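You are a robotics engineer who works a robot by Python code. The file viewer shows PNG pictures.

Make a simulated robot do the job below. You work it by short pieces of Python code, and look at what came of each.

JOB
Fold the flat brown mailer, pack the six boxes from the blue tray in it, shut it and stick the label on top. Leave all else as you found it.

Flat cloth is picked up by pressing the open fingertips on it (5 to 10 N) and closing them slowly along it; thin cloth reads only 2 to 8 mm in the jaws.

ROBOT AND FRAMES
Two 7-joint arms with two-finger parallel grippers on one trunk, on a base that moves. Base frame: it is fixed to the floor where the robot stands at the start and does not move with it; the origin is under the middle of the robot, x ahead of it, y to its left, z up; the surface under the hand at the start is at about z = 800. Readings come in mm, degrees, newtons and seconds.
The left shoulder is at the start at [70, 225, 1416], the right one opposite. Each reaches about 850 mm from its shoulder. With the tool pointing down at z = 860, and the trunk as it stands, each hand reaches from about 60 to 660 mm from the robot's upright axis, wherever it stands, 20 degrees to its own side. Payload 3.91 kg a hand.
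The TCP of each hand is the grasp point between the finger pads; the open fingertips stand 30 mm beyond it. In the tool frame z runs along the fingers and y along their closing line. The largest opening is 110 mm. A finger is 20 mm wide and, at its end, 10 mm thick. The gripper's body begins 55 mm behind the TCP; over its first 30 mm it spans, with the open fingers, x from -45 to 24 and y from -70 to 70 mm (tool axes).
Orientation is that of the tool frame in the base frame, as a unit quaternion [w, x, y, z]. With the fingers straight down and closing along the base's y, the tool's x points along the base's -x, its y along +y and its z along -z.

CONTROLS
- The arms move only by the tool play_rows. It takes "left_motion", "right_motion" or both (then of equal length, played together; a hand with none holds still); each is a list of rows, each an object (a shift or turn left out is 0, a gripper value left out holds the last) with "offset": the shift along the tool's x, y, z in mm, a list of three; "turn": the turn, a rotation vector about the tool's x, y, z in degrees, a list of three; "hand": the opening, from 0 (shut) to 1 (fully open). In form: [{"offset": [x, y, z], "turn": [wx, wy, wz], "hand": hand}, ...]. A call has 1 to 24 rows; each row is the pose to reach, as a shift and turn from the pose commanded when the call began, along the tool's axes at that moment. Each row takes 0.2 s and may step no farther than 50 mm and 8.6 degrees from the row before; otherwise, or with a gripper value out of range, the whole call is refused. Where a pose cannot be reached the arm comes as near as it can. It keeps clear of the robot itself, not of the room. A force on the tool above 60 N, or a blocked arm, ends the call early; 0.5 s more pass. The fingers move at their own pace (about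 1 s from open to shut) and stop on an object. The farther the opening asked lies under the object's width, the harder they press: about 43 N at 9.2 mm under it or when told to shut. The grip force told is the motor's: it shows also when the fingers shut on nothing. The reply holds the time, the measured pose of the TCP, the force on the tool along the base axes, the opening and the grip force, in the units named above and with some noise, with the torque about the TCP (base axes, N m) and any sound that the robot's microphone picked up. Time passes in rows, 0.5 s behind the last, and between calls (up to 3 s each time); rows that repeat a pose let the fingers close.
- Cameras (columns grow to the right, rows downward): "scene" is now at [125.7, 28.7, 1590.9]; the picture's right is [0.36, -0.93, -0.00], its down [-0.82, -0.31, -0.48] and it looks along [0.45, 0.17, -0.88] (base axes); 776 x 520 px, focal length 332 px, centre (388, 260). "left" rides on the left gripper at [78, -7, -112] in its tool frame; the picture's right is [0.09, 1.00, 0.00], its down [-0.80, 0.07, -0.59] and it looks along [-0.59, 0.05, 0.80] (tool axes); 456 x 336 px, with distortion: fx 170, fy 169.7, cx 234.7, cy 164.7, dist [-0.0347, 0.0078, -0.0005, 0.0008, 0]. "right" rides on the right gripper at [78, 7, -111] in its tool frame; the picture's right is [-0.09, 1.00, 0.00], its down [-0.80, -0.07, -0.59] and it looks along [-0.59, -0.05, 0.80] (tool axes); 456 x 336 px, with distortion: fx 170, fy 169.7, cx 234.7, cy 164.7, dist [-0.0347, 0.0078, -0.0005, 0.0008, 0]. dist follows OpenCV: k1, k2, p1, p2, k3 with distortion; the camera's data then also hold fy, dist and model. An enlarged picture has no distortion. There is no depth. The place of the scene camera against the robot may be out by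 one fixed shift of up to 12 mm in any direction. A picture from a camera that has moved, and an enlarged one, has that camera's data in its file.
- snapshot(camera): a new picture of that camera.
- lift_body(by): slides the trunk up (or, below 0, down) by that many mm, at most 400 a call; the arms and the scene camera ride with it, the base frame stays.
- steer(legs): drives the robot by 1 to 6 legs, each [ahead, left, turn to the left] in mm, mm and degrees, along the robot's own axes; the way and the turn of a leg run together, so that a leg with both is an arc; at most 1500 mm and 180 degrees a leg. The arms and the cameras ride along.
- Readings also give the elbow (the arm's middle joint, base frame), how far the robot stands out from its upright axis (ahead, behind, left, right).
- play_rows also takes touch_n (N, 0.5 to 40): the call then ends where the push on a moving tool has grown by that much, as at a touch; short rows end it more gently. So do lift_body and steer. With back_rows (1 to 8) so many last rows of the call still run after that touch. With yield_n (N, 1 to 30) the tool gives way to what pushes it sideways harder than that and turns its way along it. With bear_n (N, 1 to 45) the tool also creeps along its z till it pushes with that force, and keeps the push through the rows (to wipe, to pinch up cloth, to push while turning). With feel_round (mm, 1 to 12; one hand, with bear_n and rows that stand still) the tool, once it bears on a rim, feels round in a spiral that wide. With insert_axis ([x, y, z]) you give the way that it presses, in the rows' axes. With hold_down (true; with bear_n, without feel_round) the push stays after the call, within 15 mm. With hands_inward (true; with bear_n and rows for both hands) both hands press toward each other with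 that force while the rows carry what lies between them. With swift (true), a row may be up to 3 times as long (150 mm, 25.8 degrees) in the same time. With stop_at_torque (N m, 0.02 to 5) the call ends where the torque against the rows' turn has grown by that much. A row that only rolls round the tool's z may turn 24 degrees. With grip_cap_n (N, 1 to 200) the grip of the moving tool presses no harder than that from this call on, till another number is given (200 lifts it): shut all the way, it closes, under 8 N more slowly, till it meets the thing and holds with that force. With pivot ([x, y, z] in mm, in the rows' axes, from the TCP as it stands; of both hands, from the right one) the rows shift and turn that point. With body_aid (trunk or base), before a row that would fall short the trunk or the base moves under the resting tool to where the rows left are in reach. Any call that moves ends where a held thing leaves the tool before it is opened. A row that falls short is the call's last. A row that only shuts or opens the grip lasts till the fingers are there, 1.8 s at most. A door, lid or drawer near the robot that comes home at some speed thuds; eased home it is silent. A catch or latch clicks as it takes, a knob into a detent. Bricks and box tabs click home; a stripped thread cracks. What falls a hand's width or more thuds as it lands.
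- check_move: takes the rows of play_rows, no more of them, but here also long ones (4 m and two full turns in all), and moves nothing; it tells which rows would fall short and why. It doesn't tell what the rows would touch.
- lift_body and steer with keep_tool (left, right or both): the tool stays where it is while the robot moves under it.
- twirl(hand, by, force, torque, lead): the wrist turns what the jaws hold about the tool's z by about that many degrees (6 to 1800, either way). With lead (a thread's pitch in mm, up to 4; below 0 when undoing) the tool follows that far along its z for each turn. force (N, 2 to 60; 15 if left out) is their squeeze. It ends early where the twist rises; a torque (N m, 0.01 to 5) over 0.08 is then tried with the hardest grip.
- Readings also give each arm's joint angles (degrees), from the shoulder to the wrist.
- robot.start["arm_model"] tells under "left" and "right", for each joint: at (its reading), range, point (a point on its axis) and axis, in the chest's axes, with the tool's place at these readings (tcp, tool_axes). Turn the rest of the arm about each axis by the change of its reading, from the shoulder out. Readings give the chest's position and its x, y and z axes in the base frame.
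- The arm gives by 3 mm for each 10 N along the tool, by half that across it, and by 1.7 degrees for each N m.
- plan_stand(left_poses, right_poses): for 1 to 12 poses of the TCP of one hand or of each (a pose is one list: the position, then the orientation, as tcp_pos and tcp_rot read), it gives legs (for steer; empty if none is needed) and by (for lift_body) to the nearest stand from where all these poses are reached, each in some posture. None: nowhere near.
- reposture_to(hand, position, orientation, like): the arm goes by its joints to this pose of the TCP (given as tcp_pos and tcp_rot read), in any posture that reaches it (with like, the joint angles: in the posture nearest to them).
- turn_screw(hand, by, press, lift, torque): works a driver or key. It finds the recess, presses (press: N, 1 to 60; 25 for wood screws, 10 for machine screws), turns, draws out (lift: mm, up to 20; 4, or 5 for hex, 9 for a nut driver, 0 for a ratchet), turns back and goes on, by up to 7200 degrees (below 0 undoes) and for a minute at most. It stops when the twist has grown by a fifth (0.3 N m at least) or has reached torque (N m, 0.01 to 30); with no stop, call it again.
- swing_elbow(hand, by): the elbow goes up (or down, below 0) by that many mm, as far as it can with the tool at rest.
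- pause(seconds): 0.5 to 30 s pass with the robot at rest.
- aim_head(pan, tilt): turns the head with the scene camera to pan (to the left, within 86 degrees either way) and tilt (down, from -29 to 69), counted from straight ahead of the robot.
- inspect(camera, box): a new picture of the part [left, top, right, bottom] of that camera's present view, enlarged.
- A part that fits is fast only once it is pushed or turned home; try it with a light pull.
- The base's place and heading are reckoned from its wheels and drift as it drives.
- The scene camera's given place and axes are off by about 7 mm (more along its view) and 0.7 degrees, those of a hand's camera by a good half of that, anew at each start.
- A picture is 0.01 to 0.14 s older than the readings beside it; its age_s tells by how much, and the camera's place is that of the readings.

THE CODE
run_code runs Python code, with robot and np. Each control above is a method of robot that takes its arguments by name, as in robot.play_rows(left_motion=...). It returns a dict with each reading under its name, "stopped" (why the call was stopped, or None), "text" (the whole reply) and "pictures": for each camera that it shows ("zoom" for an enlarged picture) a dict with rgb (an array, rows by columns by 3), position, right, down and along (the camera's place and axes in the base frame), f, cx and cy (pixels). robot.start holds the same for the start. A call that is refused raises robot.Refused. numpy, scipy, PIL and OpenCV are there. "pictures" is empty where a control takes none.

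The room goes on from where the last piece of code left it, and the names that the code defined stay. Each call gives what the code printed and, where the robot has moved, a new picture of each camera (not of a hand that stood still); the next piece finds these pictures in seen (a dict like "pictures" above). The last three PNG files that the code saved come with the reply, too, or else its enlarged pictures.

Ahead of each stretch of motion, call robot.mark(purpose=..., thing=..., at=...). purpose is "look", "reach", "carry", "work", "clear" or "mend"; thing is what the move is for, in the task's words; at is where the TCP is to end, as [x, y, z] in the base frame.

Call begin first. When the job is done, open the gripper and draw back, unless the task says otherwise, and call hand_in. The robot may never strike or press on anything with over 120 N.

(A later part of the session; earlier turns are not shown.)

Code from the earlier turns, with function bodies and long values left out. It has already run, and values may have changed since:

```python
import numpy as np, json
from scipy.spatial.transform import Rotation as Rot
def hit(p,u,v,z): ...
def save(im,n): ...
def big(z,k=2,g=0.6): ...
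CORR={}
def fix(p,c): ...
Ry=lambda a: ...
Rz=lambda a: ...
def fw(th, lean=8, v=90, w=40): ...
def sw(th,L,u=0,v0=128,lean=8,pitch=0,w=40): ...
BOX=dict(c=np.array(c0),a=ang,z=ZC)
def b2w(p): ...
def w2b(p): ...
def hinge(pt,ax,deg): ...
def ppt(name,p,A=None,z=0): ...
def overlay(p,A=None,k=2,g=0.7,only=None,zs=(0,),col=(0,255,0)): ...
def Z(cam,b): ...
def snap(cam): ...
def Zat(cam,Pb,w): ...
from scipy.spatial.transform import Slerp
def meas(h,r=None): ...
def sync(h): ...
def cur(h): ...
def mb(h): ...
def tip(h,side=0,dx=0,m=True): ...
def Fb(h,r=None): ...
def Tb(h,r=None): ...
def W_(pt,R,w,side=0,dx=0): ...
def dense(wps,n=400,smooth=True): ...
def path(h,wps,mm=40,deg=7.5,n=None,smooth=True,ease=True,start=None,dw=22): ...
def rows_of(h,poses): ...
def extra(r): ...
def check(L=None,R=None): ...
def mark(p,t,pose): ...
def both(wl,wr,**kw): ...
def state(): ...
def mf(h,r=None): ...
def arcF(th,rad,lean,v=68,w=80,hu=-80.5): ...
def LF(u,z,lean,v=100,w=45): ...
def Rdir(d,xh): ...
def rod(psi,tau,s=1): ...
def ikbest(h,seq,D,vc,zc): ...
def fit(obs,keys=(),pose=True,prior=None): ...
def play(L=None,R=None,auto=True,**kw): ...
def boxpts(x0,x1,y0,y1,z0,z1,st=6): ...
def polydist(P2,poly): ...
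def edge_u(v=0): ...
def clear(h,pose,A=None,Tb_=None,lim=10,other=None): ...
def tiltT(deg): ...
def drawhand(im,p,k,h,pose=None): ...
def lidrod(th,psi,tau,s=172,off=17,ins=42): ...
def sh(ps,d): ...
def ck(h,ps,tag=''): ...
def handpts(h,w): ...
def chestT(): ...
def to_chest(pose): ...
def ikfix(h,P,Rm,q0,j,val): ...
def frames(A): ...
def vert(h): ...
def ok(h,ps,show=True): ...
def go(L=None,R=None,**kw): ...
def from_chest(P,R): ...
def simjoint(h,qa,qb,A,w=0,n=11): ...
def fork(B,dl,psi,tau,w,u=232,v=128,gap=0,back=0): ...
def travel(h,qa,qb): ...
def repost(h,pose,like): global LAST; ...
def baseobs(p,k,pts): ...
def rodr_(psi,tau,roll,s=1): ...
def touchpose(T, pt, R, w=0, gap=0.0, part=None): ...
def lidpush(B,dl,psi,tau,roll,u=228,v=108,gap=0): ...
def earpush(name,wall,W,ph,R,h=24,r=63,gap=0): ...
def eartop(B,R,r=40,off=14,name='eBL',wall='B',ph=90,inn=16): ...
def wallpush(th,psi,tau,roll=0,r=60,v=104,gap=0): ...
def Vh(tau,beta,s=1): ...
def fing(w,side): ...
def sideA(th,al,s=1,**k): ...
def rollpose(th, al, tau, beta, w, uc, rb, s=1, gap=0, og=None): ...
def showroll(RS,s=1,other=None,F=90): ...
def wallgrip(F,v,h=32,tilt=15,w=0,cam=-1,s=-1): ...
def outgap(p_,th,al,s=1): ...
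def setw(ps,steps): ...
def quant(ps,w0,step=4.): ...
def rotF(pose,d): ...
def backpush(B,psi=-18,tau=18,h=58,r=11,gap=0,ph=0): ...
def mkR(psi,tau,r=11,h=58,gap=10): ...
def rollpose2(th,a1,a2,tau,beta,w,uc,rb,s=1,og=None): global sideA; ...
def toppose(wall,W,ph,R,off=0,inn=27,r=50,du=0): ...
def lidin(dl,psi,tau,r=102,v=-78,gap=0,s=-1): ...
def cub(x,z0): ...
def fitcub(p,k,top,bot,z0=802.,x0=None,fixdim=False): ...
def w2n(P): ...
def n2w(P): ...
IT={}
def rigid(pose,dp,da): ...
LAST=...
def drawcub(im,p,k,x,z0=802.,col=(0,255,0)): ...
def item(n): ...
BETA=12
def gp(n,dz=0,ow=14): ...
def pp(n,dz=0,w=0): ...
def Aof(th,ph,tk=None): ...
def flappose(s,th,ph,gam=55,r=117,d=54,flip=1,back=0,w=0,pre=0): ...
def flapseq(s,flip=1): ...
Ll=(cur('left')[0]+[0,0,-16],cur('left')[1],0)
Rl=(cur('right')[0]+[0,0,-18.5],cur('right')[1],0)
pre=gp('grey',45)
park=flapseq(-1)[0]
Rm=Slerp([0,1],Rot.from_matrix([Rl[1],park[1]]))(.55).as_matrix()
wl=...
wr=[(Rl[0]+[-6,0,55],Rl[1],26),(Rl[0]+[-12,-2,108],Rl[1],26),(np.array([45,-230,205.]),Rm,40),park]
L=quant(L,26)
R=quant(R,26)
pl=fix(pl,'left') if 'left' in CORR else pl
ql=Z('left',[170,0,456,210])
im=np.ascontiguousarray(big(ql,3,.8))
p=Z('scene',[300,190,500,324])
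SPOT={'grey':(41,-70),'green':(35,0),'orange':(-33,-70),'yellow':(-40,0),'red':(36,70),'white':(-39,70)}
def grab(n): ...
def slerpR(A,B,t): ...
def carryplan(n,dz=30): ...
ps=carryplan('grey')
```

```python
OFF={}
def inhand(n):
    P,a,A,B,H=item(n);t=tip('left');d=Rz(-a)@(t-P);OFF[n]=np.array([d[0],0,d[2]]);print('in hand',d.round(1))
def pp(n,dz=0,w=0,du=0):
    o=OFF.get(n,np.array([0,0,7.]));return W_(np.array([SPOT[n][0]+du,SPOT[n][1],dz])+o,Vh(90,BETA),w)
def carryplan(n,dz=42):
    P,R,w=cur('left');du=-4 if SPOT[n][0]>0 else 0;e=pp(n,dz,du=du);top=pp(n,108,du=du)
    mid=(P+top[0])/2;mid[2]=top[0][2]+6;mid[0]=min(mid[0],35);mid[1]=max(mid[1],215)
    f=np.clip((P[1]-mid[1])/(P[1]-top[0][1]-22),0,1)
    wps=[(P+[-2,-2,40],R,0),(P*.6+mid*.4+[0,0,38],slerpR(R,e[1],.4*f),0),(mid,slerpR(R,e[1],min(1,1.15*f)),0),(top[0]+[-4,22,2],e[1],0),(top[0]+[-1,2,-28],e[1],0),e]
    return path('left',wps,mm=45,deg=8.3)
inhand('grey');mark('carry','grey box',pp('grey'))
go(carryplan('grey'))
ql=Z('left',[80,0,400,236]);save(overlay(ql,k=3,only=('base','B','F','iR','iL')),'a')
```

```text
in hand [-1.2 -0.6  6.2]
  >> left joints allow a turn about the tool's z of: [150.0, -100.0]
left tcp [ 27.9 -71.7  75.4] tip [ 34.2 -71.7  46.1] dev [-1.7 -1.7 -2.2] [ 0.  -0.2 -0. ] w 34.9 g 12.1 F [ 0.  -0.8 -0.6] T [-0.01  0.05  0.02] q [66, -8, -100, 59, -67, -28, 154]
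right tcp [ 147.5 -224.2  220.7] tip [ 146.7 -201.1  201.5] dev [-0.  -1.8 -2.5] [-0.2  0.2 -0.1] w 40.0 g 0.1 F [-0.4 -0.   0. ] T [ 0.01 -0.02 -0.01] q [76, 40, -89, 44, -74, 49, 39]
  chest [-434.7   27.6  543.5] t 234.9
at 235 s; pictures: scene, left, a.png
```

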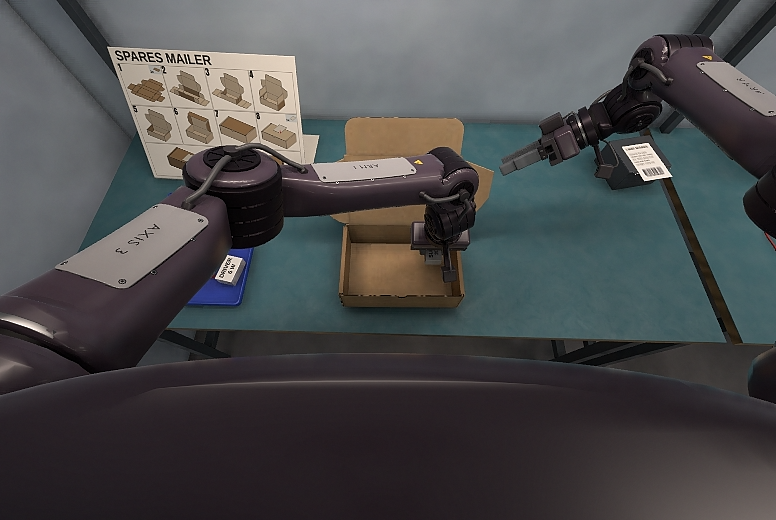

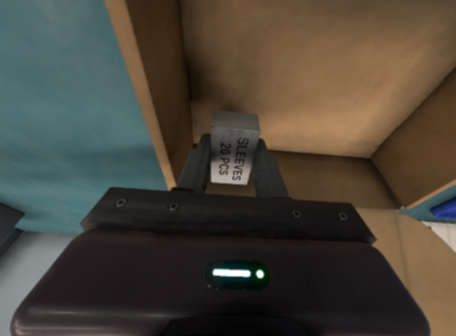

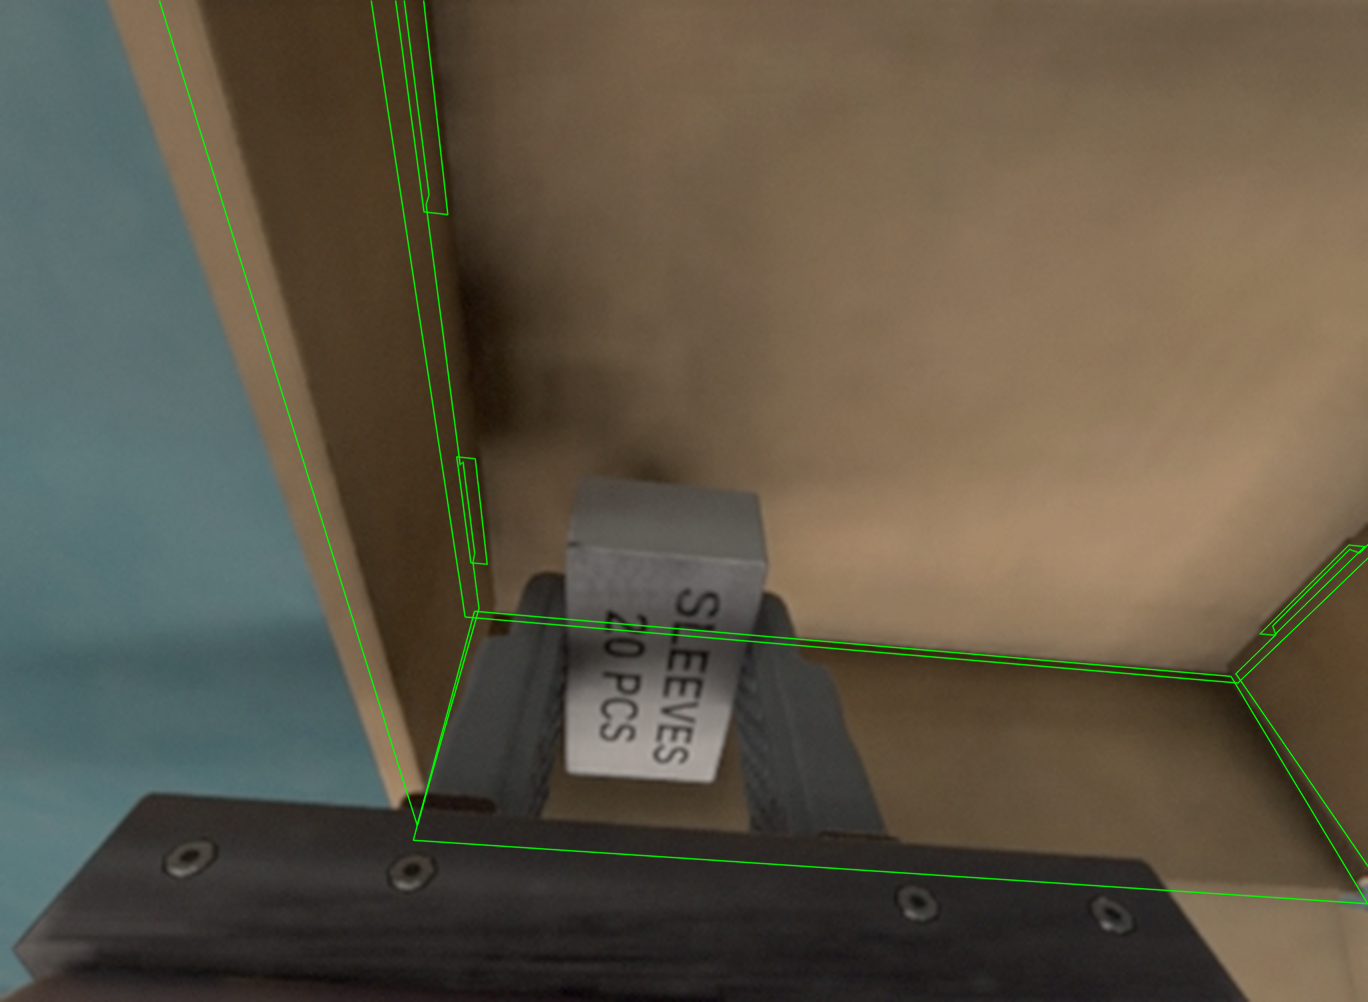

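```python
SPOT={'grey':(43,-65),'green':(37,0),'orange':(-32,-68),'yellow':(-39,0),'red':(38,68),'white':(-38,66)}
def gp(n,dz=0,ow=14):
    P,a,A,B,H=item(n);return W_(P+[0,0,9+dz],Rz(a)@Vh(90,BETA),B+ow)
def put(n,ow=7):
    e=pp(n,-0.5);B=item(n)[3];mark('carry',n+' box',e)
    ps=path('left',[e],mm=16)
    go(ps+[e],auto=False);F=Fb('left')
    if F[2]>12 or np.hypot(*F[:2])>6:raise RuntimeError('unexpected force')
    return e,B+ow
def nextplan(n,m,wo):
    P,R,w=cur('left');pre=gp(m,42);top=P+[-8,0,104]
    mid=(top+pre[0])/2;mid[2]=top[2]+6;mid[0]=min(mid[0],45);mid[1]=max(mid[1],225)
    f=np.clip((mid[1]-top[1])/(pre[0][1]-top[1]),0,1)
    wps=[(P+[-2,0,45],R,wo),(top+[0,18,-6],R,wo),(mid,slerpR(R,pre[1],f),pre[2]),(pre[0]*.85+mid*.15+[0,0,30],pre[1],pre[2]),pre]
    return [(P,R,wo)]*2+quant(path('left',wps,mm=45,deg=8.3,start=(P,R,wo)),wo)
print(clear('left',(pp('grey',-.5)[0],pp('grey')[1],42),lim=8))
e,wo=put('grey')
ps=nextplan('grey','green',wo);print([(i,c) for i,c in enumerate(clear('left',p_,lim=8) for p_ in ps) if c])
mark('reach','green box',gp('green'));go(ps)
def look(ns):
    ql=snap('left');im=np.ascontiguousarray(big(ql,3,.8))
    for n in ns:drawcub(im,ql,3,IT[n])
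    save(im[:700],'a')
look(['green','orange','yellow'])
```

```text
f+/base:4 f+/table:7 f-/base:4 f-/table:7 body/sR:5 body/iR:7
  >> left joints allow a turn about the tool's z of: [130.0, -100.0]
left tcp [ 39.3 -64.4  35.3] tip [ 45.6 -64.5   6. ] dev [3.7 0.6 0.2] [-0.1 -0.2 -0. ] w 34.9 g 11.9 F [-0.2 -0.4  0.6] T [-0.02 -0.01  0.  ] q [63, -9, -102, 52, -60, -27, 148]
right tcp [ 147.5 -224.7  220.5] tip [ 146.8 -201.6  201.4] dev [ 0.  -0.5 -0.2] [ 0.2 -0.   0. ] w 40.0 g 0.0 F [ 0.7 -1.   0.3] T [-0.   -0.02  0.01] q [76, 40, -89, 44, -74, 49, 39]
  chest [-434.6   27.4  543.5] t 236.8
[(0, 'f+/base:4 f+/table:7 f-/base:4 f-/table:7 body/sR:5 body/iR:7'), (1, 'f+/base:4 f+/table:7 f-/base:4 f-/table:7 body/sR:5 body/iR:7')]
  >> left joints allow a turn about the tool's z of: [310.0, -320.0]
left tcp [149.2 480.6  81.1] tip [155.  482.6  51.8] dev [1.2 1.9 1.2] [ 0.1  0.1 -0. ] w 63.2 g 0.1 F [ 0.7  0.5 -0.2] T [0.03 0.02 0.  ] q [69, 47, -94, 50, -55, -4, 112]
right tcp [ 147.  -223.5  221.3] tip [ 146.2 -200.4  202.2] dev [-0.5  0.7  0.6] [0.1 0.1 0. ] w 40.0 g 0.0 F [ 1.  -0.1 -0.4] T [-0.01  0.02  0.  ] q [76, 40, -89, 44, -75, 49, 39]
  chest [-435.8   30.2  540.9] t 241.7
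at 242 s; pictures: scene, left, a.png
```

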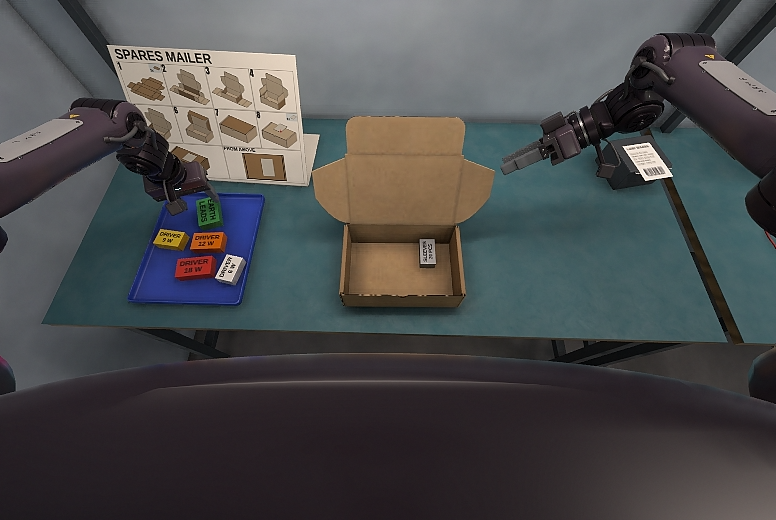

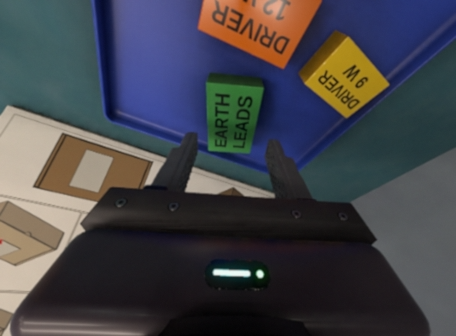

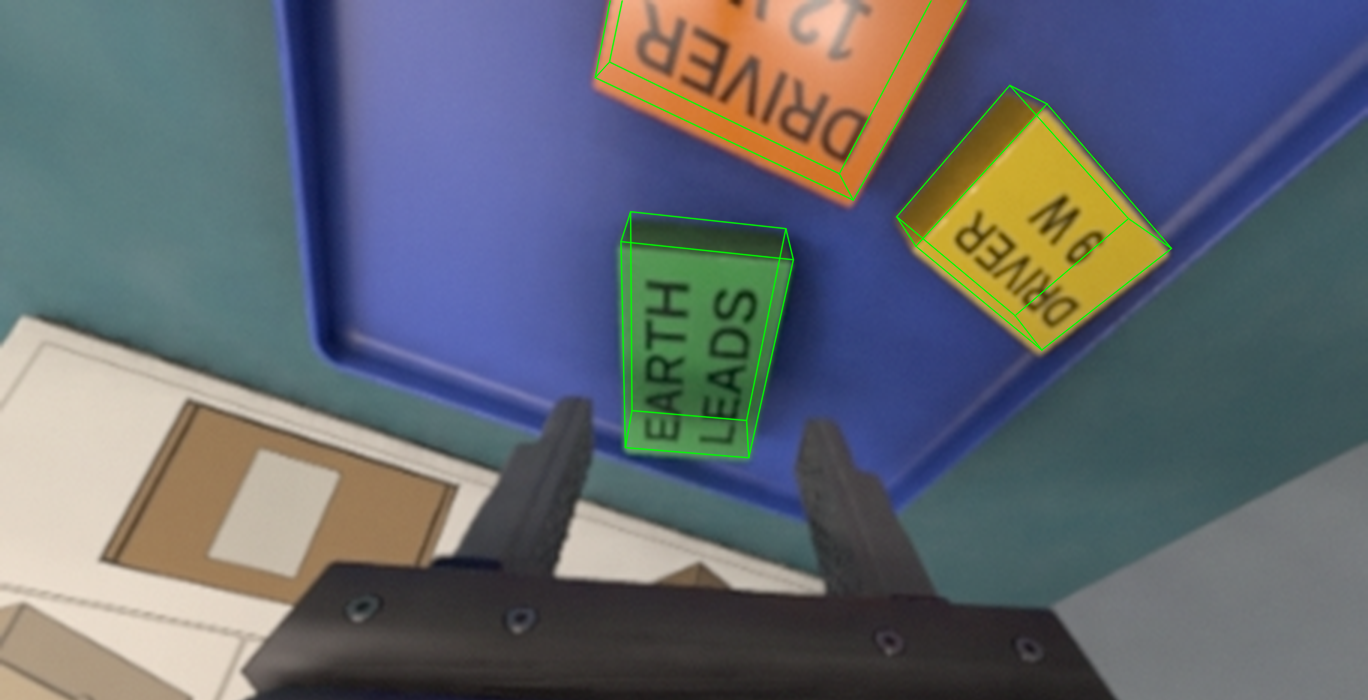

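```python
print('elbow',w2n(LAST['left_elbow']).round(0))
grab('green');sync('left');inhand('green')
ps=carryplan('green');print([(i,c) for i,c in enumerate(clear('left',(p_[0],p_[1],49),lim=10) for p_ in ps) if c])
mark('carry','green box',pp('green'));go(ps)
e,wo=put('green')
ps=nextplan('green','orange',wo);print([(i,c) for i,c in enumerate(clear('left',p_,lim=6) for p_ in ps) if c])
mark('reach','orange box',gp('orange'));go(ps)
look(['red','orange','yellow','white'])
```

```text
elbow [ -38.  684. 1265.]
  >> left joints allow a turn about the tool's z of: [310.0, -320.0]
left tcp [149.2 476.7  38. ] tip [155.1 478.8   8.7] dev [ 1.2 -1.9  0.1] [ 0.1 -0.  -0.1] w 48.8 g 12.0 F [ 0.3 -0.3  0.5] T [ 0.01 -0.04  0.02] q [65, 41, -96, 41, -49, 0, 111]
right tcp [ 146.9 -223.6  221.2] tip [ 146.1 -200.5  202.1] dev [-0.1 -0.1 -0.1] [0. 0. 0.] w 40.0 g 0.1 F [ 0.2 -0.3 -0.2] T [0.   0.   0.01] q [76, 40, -89, 44, -75, 49, 39]
  chest [-435.5   29.8  542.6] t 244.8
grab green w 48.8 want 49.3
in hand [ 0.6 -2.2  9.1]
[]
  >> left joints allow a turn about the tool's z of: [360.0, -170.0]
left tcp [28.6  1.4 79.1] tip [34.8  1.4 49.8] dev [ 1.2  1.4 -1.3] [-0.  -0.   0.4] w 48.7 g 12.6 F [-0.   0.5 -0.7] T [-0.01 -0.01  0.04] q [66, 8, -97, 75, -68, -32, 154]
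right tcp [ 147.1 -224.7  221.3] tip [ 146.3 -201.6  202.2] dev [ 0.1 -1.2  0. ] [ 0.1 -0.1 -0. ] w 40.0 g 0.1 F [-1.3 -0.7  0.2] T [-0.01  0.03 -0.01] q [76, 40, -89, 44, -74, 49, 39]
  chest [-435.4   28.2  543.7] t 248.9
  >> left joints allow a turn about the tool's z of: [350.0, -160.0]
left tcp [29.7  0.1 37.3] tip [35.9  0.1  7.9] dev [-1.6  0.1 -0.6] [-0.   0.1 -0. ] w 48.7 g 12.9 F [ 0.  -0.4 -0.3] T [-0.01  0.01  0.  ] q [63, 5, -101, 68, -61, -30, 149]
right tcp [ 147.  -224.8  221.4] tip [ 146.3 -201.7  202.3] dev [-0.1 -0.1  0.1] [0. 0. 0.] w 40.0 g 0.1 F [ 0.1 -0.2 -1. ] T [-0.01  0.01  0.  ] q [76, 40, -89, 44, -74, 49, 39]
  chest [-435.4   28.   543.2] t 250.2
[]
  >> left joints allow a turn about the tool's z of: [350.0, -250.0]
left tcp [ 67.6 454.2  81.7] tip [ 67.4 460.5  52.4] dev [-0.7 -1.1  1.8] [ 0.2  0.  -0.3] w 57.9 g 0.0 F [-0.1  1.   0.5] T [ 0.01 -0.02 -0.01] q [13, 15, 9, 78, 1, -91, 79]
right tcp [ 147.4 -223.3  221.4] tip [ 146.7 -200.2  202.3] dev [0.3 1.4 0.1] [-0.1  0.  -0.2] w 40.0 g 0.0 F [ 0.2 -0.   0.3] T [-0.01 -0.01 -0.01] q [76, 40, -89, 43, -75, 49, 39]
  chest [-436.2   29.2  542. ] t 258.0
at 258 s; pictures: scene, left, a.png
```

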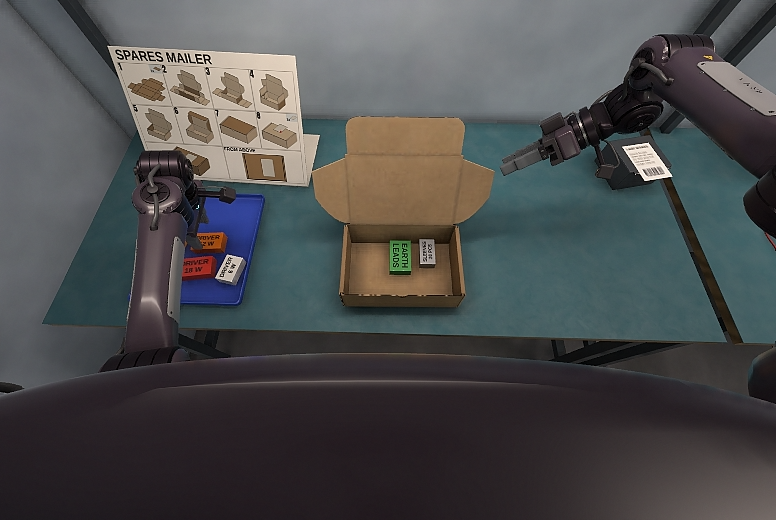

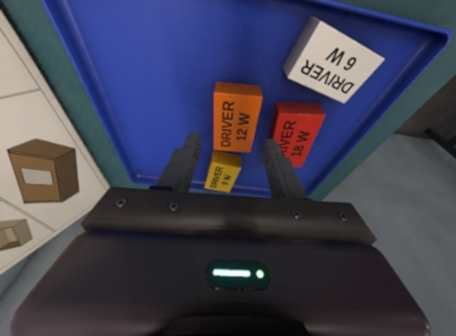

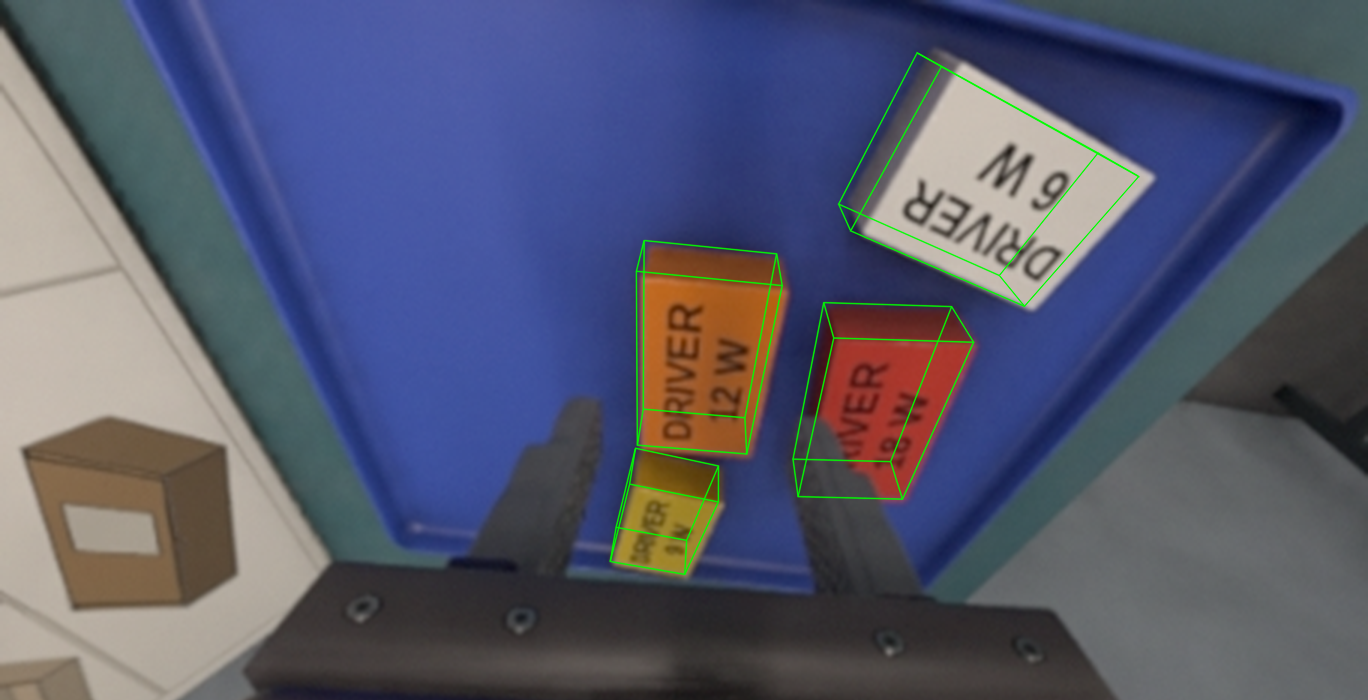

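```python
def nudge(n,du,dv):IT[n]=IT[n]+np.r_[(Rz(BOX['a'])@[du,dv,0])[:2],0,0,0,0]
for n in('orange','yellow','red'):nudge(n,-1,1.5)
nudge('white',-4,0)
grab('orange');sync('left');inhand('orange')
ps=carryplan('orange');print([(i,c) for i,c in enumerate(clear('left',(p_[0],p_[1],44),lim=10) for p_ in ps) if c],clear('left',(pp('orange',-1)[0],pp('orange')[1],50),lim=9))
mark('carry','orange box',pp('orange'));go(ps)
ql=snap('left');save(big(ql,3,.8),'a')
```

```text
>> left joints allow a turn about the tool's z of: [360.0, -250.0]
left tcp [ 67.7 457.4  38.3] tip [ 67.3 463.4   8.9] dev [0.4 0.6 0.4] [-0.4  0.2  0.2] w 42.9 g 12.2 F [ 0.2 -0.1 -0.4] T [-0.    0.01 -0.01] q [14, 14, 9, 70, 2, -85, 79]
right tcp [ 147.5 -223.2  221.2] tip [ 146.8 -200.2  202. ] dev [ 0.1  0.  -0.2] [-0.1  0.   0. ] w 40.0 g 0.1 F [-0.3 -0.6  0.1] T [ 0.01 -0.01  0.  ] q [76, 40, -89, 43, -75, 49, 39]
  chest [-436.1   29.3  541.9] t 260.9
grab orange w 42.9 want 43.5
in hand [ 0.4 -0.3  9.3]
[] f+/base:6 f-/base:6 body/sR:8
  >> left joints allow a turn about the tool's z of: [360.0, -130.0]
left tcp [-38.6 -68.7  80.7] tip [-32.3 -68.5  51.4] dev [-0.8 -0.7  0. ] [ 0.3 -0.1  0.1] w 42.9 g 12.4 F [-1.1  0.2 -0.4] T [ 0.01 -0.01  0.05] q [15, -2, -53, 85, -16, -88, 69]
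right tcp [ 147.3 -223.8  221.4] tip [ 146.5 -200.7  202.3] dev [-0.2 -0.6  0. ] [ 0.  -0.1  0.1] w 40.0 g 0.1 F [ 0.1 -0.1  0.8] T [ 0.03  0.02 -0.01] q [76, 40, -89, 43, -74, 49, 39]
  chest [-436.6   28.2  543.5] t 264.8
at 265 s; pictures: scene, left, a.png
```

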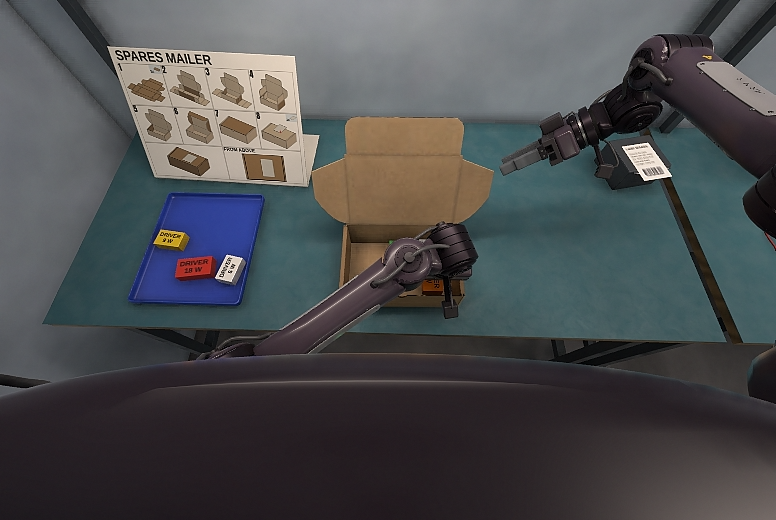

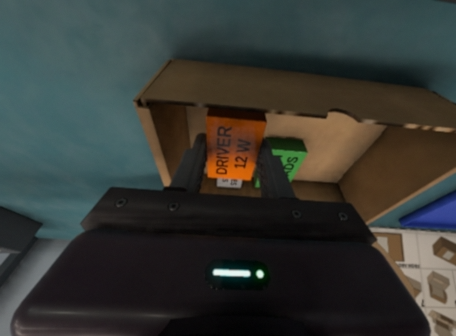

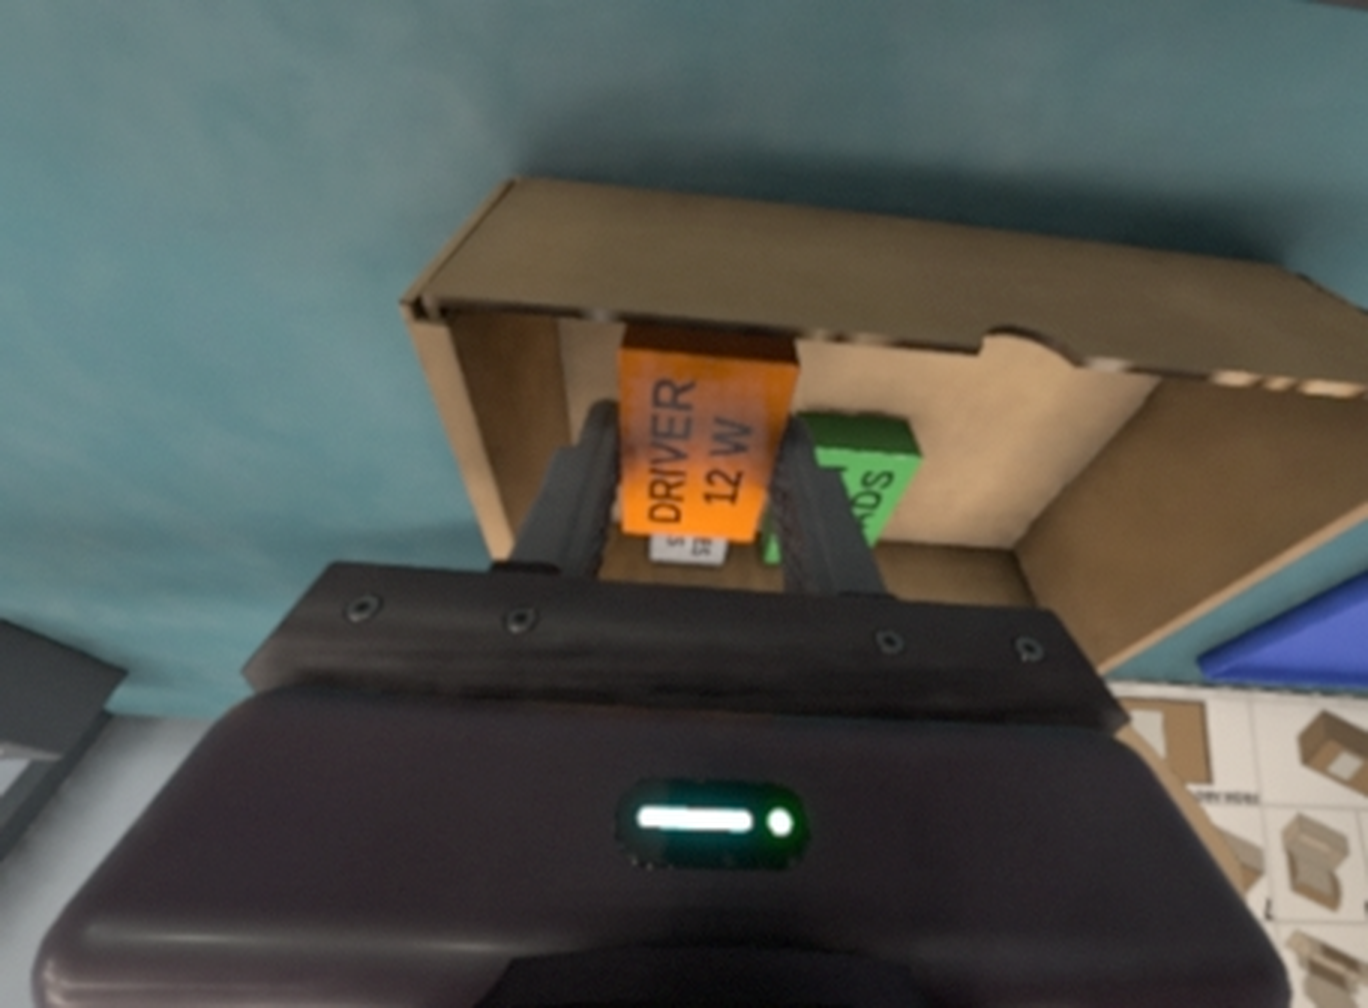

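```python
def put(n,ow=7):
    e=pp(n,-1.5);B=item(n)[3];mark('carry',n+' box',e)
    ps=path('left',[e],mm=16)
    go(ps,auto=False);F=Fb('left')
    if F[2]>12 or np.hypot(*F[:2])>6:raise RuntimeError('unexpected force')
    return e,B+ow
e,wo=put('orange')
ps=nextplan('orange','yellow',wo);print([(i,c) for i,c in enumerate(clear('left',p_,lim=6) for p_ in ps) if c])
mark('reach','yellow box',gp('yellow'));go(ps)
look(['red','yellow','white'])
p=Z('scene',[300,190,500,324]);save(overlay(p,k=2,only=('base','F','B')),'b')
```

```text
>> left joints allow a turn about the tool's z of: [360.0, -90.0]
left tcp [-36.3 -68.2  37. ] tip [-30.1 -68.2   7.6] dev [ 1.5 -0.2 -0.2] [-0.   0.1  0.1] w 42.9 g 12.1 F [ 0.7 -0.2  4.3] T [0.09 0.13 0.02] q [16, -2, -55, 78, -14, -81, 70]
right tcp [ 146.8 -223.9  222. ] tip [ 146.  -200.8  202.9] dev [-0.5 -0.   0.6] [0. 0. 0.] w 40.0 g 0.1 F [-0.  -0.3 -0.6] T [-0.03  0.02 -0.01] q [76, 40, -89, 43, -74, 49, 39]
  chest [-437.2   28.3  543.6] t 265.9
[(0, 'f+/base:6 f-/base:6'), (1, 'f+/base:6 f-/base:6')]
  >> left joints allow a turn about the tool's z of: [330.0, -270.0]
left tcp [ 74.6 549.3  74.6] tip [ 75.6 555.3  45.2] dev [ 1.4  0.3 -5.3] [-0.4 -0.2 -0.2] w 54.0 g 0.1 F [-0.4  0.3  0.7] T [0.   0.   0.01] q [20, 18, 20, 65, 0, -83, 58]
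right tcp [ 147.  -223.3  221.8] tip [ 146.3 -200.2  202.7] dev [-0.3  0.6  0.4] [-0.   0.1 -0.1] w 40.0 g 0.1 F [ 0.  -0.5 -0.1] T [-0.01  0.06 -0.02] q [76, 40, -89, 43, -74, 49, 39]
  chest [-435.5   30.   542.3] t 271.4
at 271 s; pictures: scene, left, a.png, b.png
```

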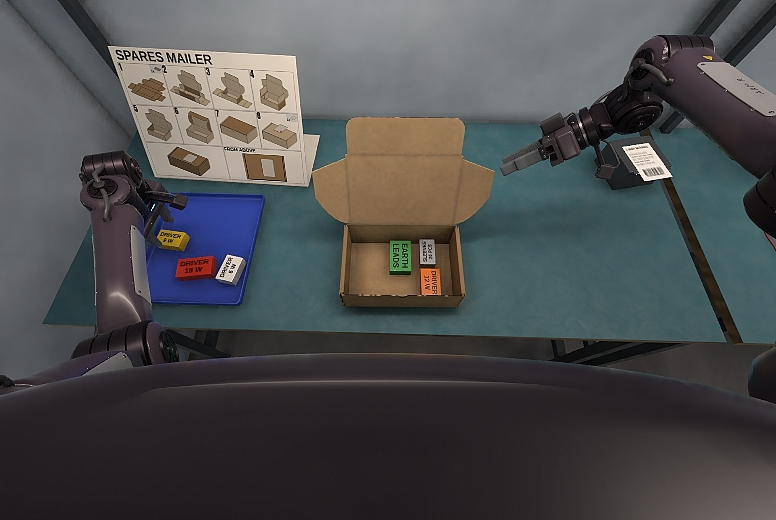

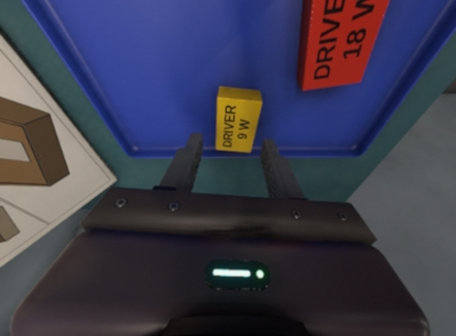

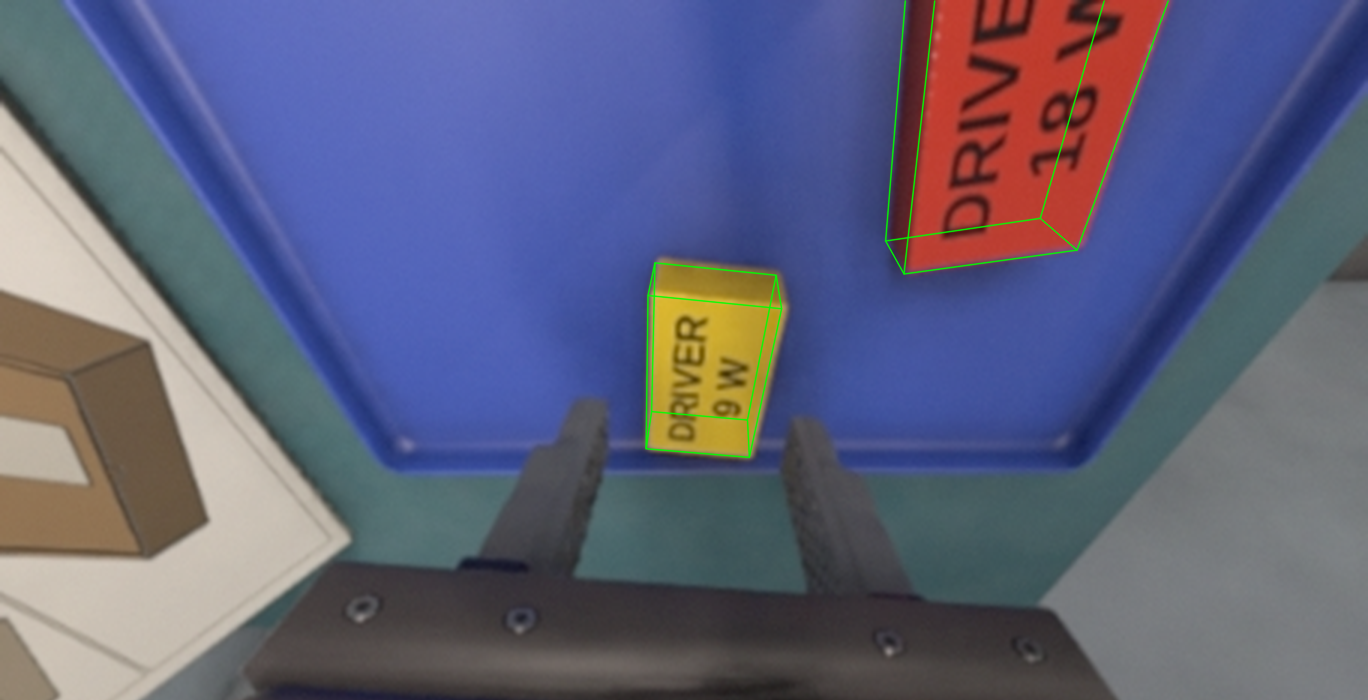

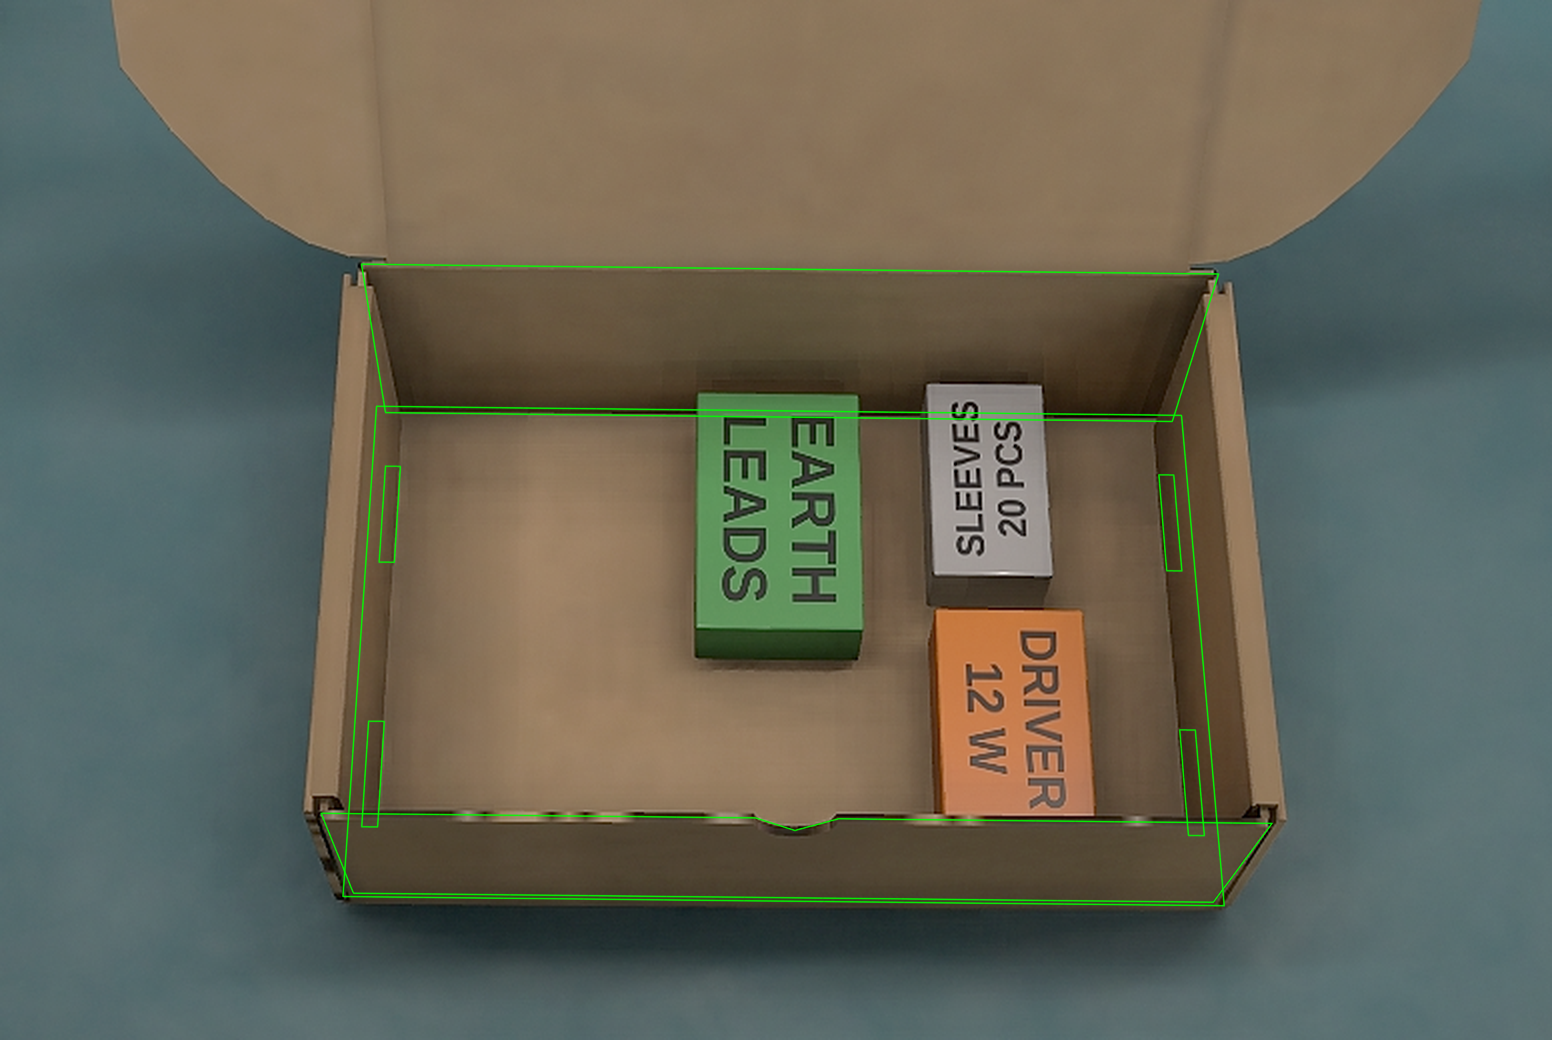

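```python
ge=w2b(hit(p,778/2,659/2,802.4));print('green near end',ge.round(1))
SPOT['yellow']=(ge[0]-30.6-4.5,1);print(SPOT['yellow'])
nudge('yellow',-.5,-1)
grab('yellow');sync('left');inhand('yellow')
ps=carryplan('yellow');print([(i,c) for i,c in enumerate(clear('left',(p_[0],p_[1],40),lim=10) for p_ in ps) if c],clear('left',(pp('yellow',-1.5)[0],pp('yellow')[1],47),lim=9))
mark('carry','yellow box',pp('yellow'));go(ps)
e,wo=put('yellow')
ps=nextplan('yellow','red',wo);print([(i,c) for i,c in enumerate(clear('left',p_,lim=6) for p_ in ps) if c])
mark('reach','red box',gp('red'));go(ps)
look(['red','white'])
p=Z('scene',[300,190,500,324]);save(overlay(p,k=2,only=('base','F','B')),'b')
```

```text
green near end [-4.7  1.2  0. ]
(np.float64(-39.80337544054731), 1)
  >> left joints allow a turn about the tool's z of: [360.0, -260.0]
left tcp [ 74.1 550.4  39.7] tip [ 74.8 556.6  10.4] dev [1.4 2.4 1.8] [ 0.1  0.3 -0.2] w 39.1 g 12.3 F [-0.2 -0.3  0.2] T [-0.01 -0.02 -0.05] q [20, 19, 18, 58, 1, -78, 58]
right tcp [ 147.3 -222.3  220.5] tip [ 146.5 -199.2  201.3] dev [ 0.2  1.  -1.3] [-0.1  0.1  0. ] w 40.0 g 0.1 F [-0.2 -0.1 -0.4] T [ 0.04 -0.02  0.01] q [76, 40, -89, 43, -74, 49, 39]
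  chest [-435.2   30.3  542.3] t 274.4
grab yellow w 39.1 want 39.6
in hand [ 2.6 -0.9 10.8]
[] f+/base:7 f-/base:7
  >> left joints allow a turn about the tool's z of: [300.0, -190.0]
left tcp [-42.2  -3.4  81.1] tip [-35.8  -3.3  51.8] dev [ 1.2 -4.4 -1. ] [ 0.1 -0.4  0.4] w 39.1 g 11.8 F [-0.1  0.7 -0.5] T [-0.   -0.02  0.01] q [8, 6, -46, 96, -17, -88, 64]
right tcp [ 146.8 -224.5  221. ] tip [ 146.  -201.3  201.9] dev [-0.2 -1.2 -0.8] [ 0.1 -0.   0.3] w 40.0 g 0.1 F [ 0.2  0.8 -0.7] T [ 0.   -0.01 -0.03] q [76, 39, -89, 43, -74, 49, 39]
  chest [-437.2   28.6  542.5] t 278.7
  >> left joints allow a turn about the tool's z of: [360.0, -160.0]
left tcp [-42.6   0.7  37.9] tip [-36.4   0.8   8.5] dev [ 0.8 -0.3 -0.7] [ 0.2  0.1 -0.1] w 39.1 g 12.6 F [-0.3  0.4  0.4] T [0.03 0.01 0.03] q [9, 7, -48, 90, -16, -82, 64]
right tcp [ 146.9 -224.6  221. ] tip [ 146.1 -201.4  201.9] dev [ 0.  -0.1  0. ] [0. 0. 0.] w 40.0 g 0.1 F [ 0.1 -0.3  0.3] T [-0.    0.05 -0.02] q [76, 39, -89, 43, -74, 49, 39]
  chest [-437.1   28.6  542.5] t 279.9
[]
  >> left joints allow a turn about the tool's z of: [320.0, -160.0]
left tcp [  3.8 471.1  79.8] tip [  3.  477.2  50.4] dev [ 3.9  0.7 -0.1] [-0.1  0.1 -0.3] w 58.5 g 0.1 F [0.8 0.5 0. ] T [ 0.   -0.01  0.03] q [2, 13, 15, 89, 7, -93, 75]
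right tcp [ 147.4 -223.9  221.6] tip [ 146.7 -200.8  202.4] dev [0.6 0.6 0.6] [-0.2 -0.1 -0.2] w 40.0 g 0.0 F [ 0.1 -0.6  0.2] T [-0.03 -0.02 -0.01] q [76, 40, -89, 43, -75, 49, 39]
  chest [-437.   30.  543.] t 284.7
at 285 s; pictures: scene, left, a.png, b.png
```

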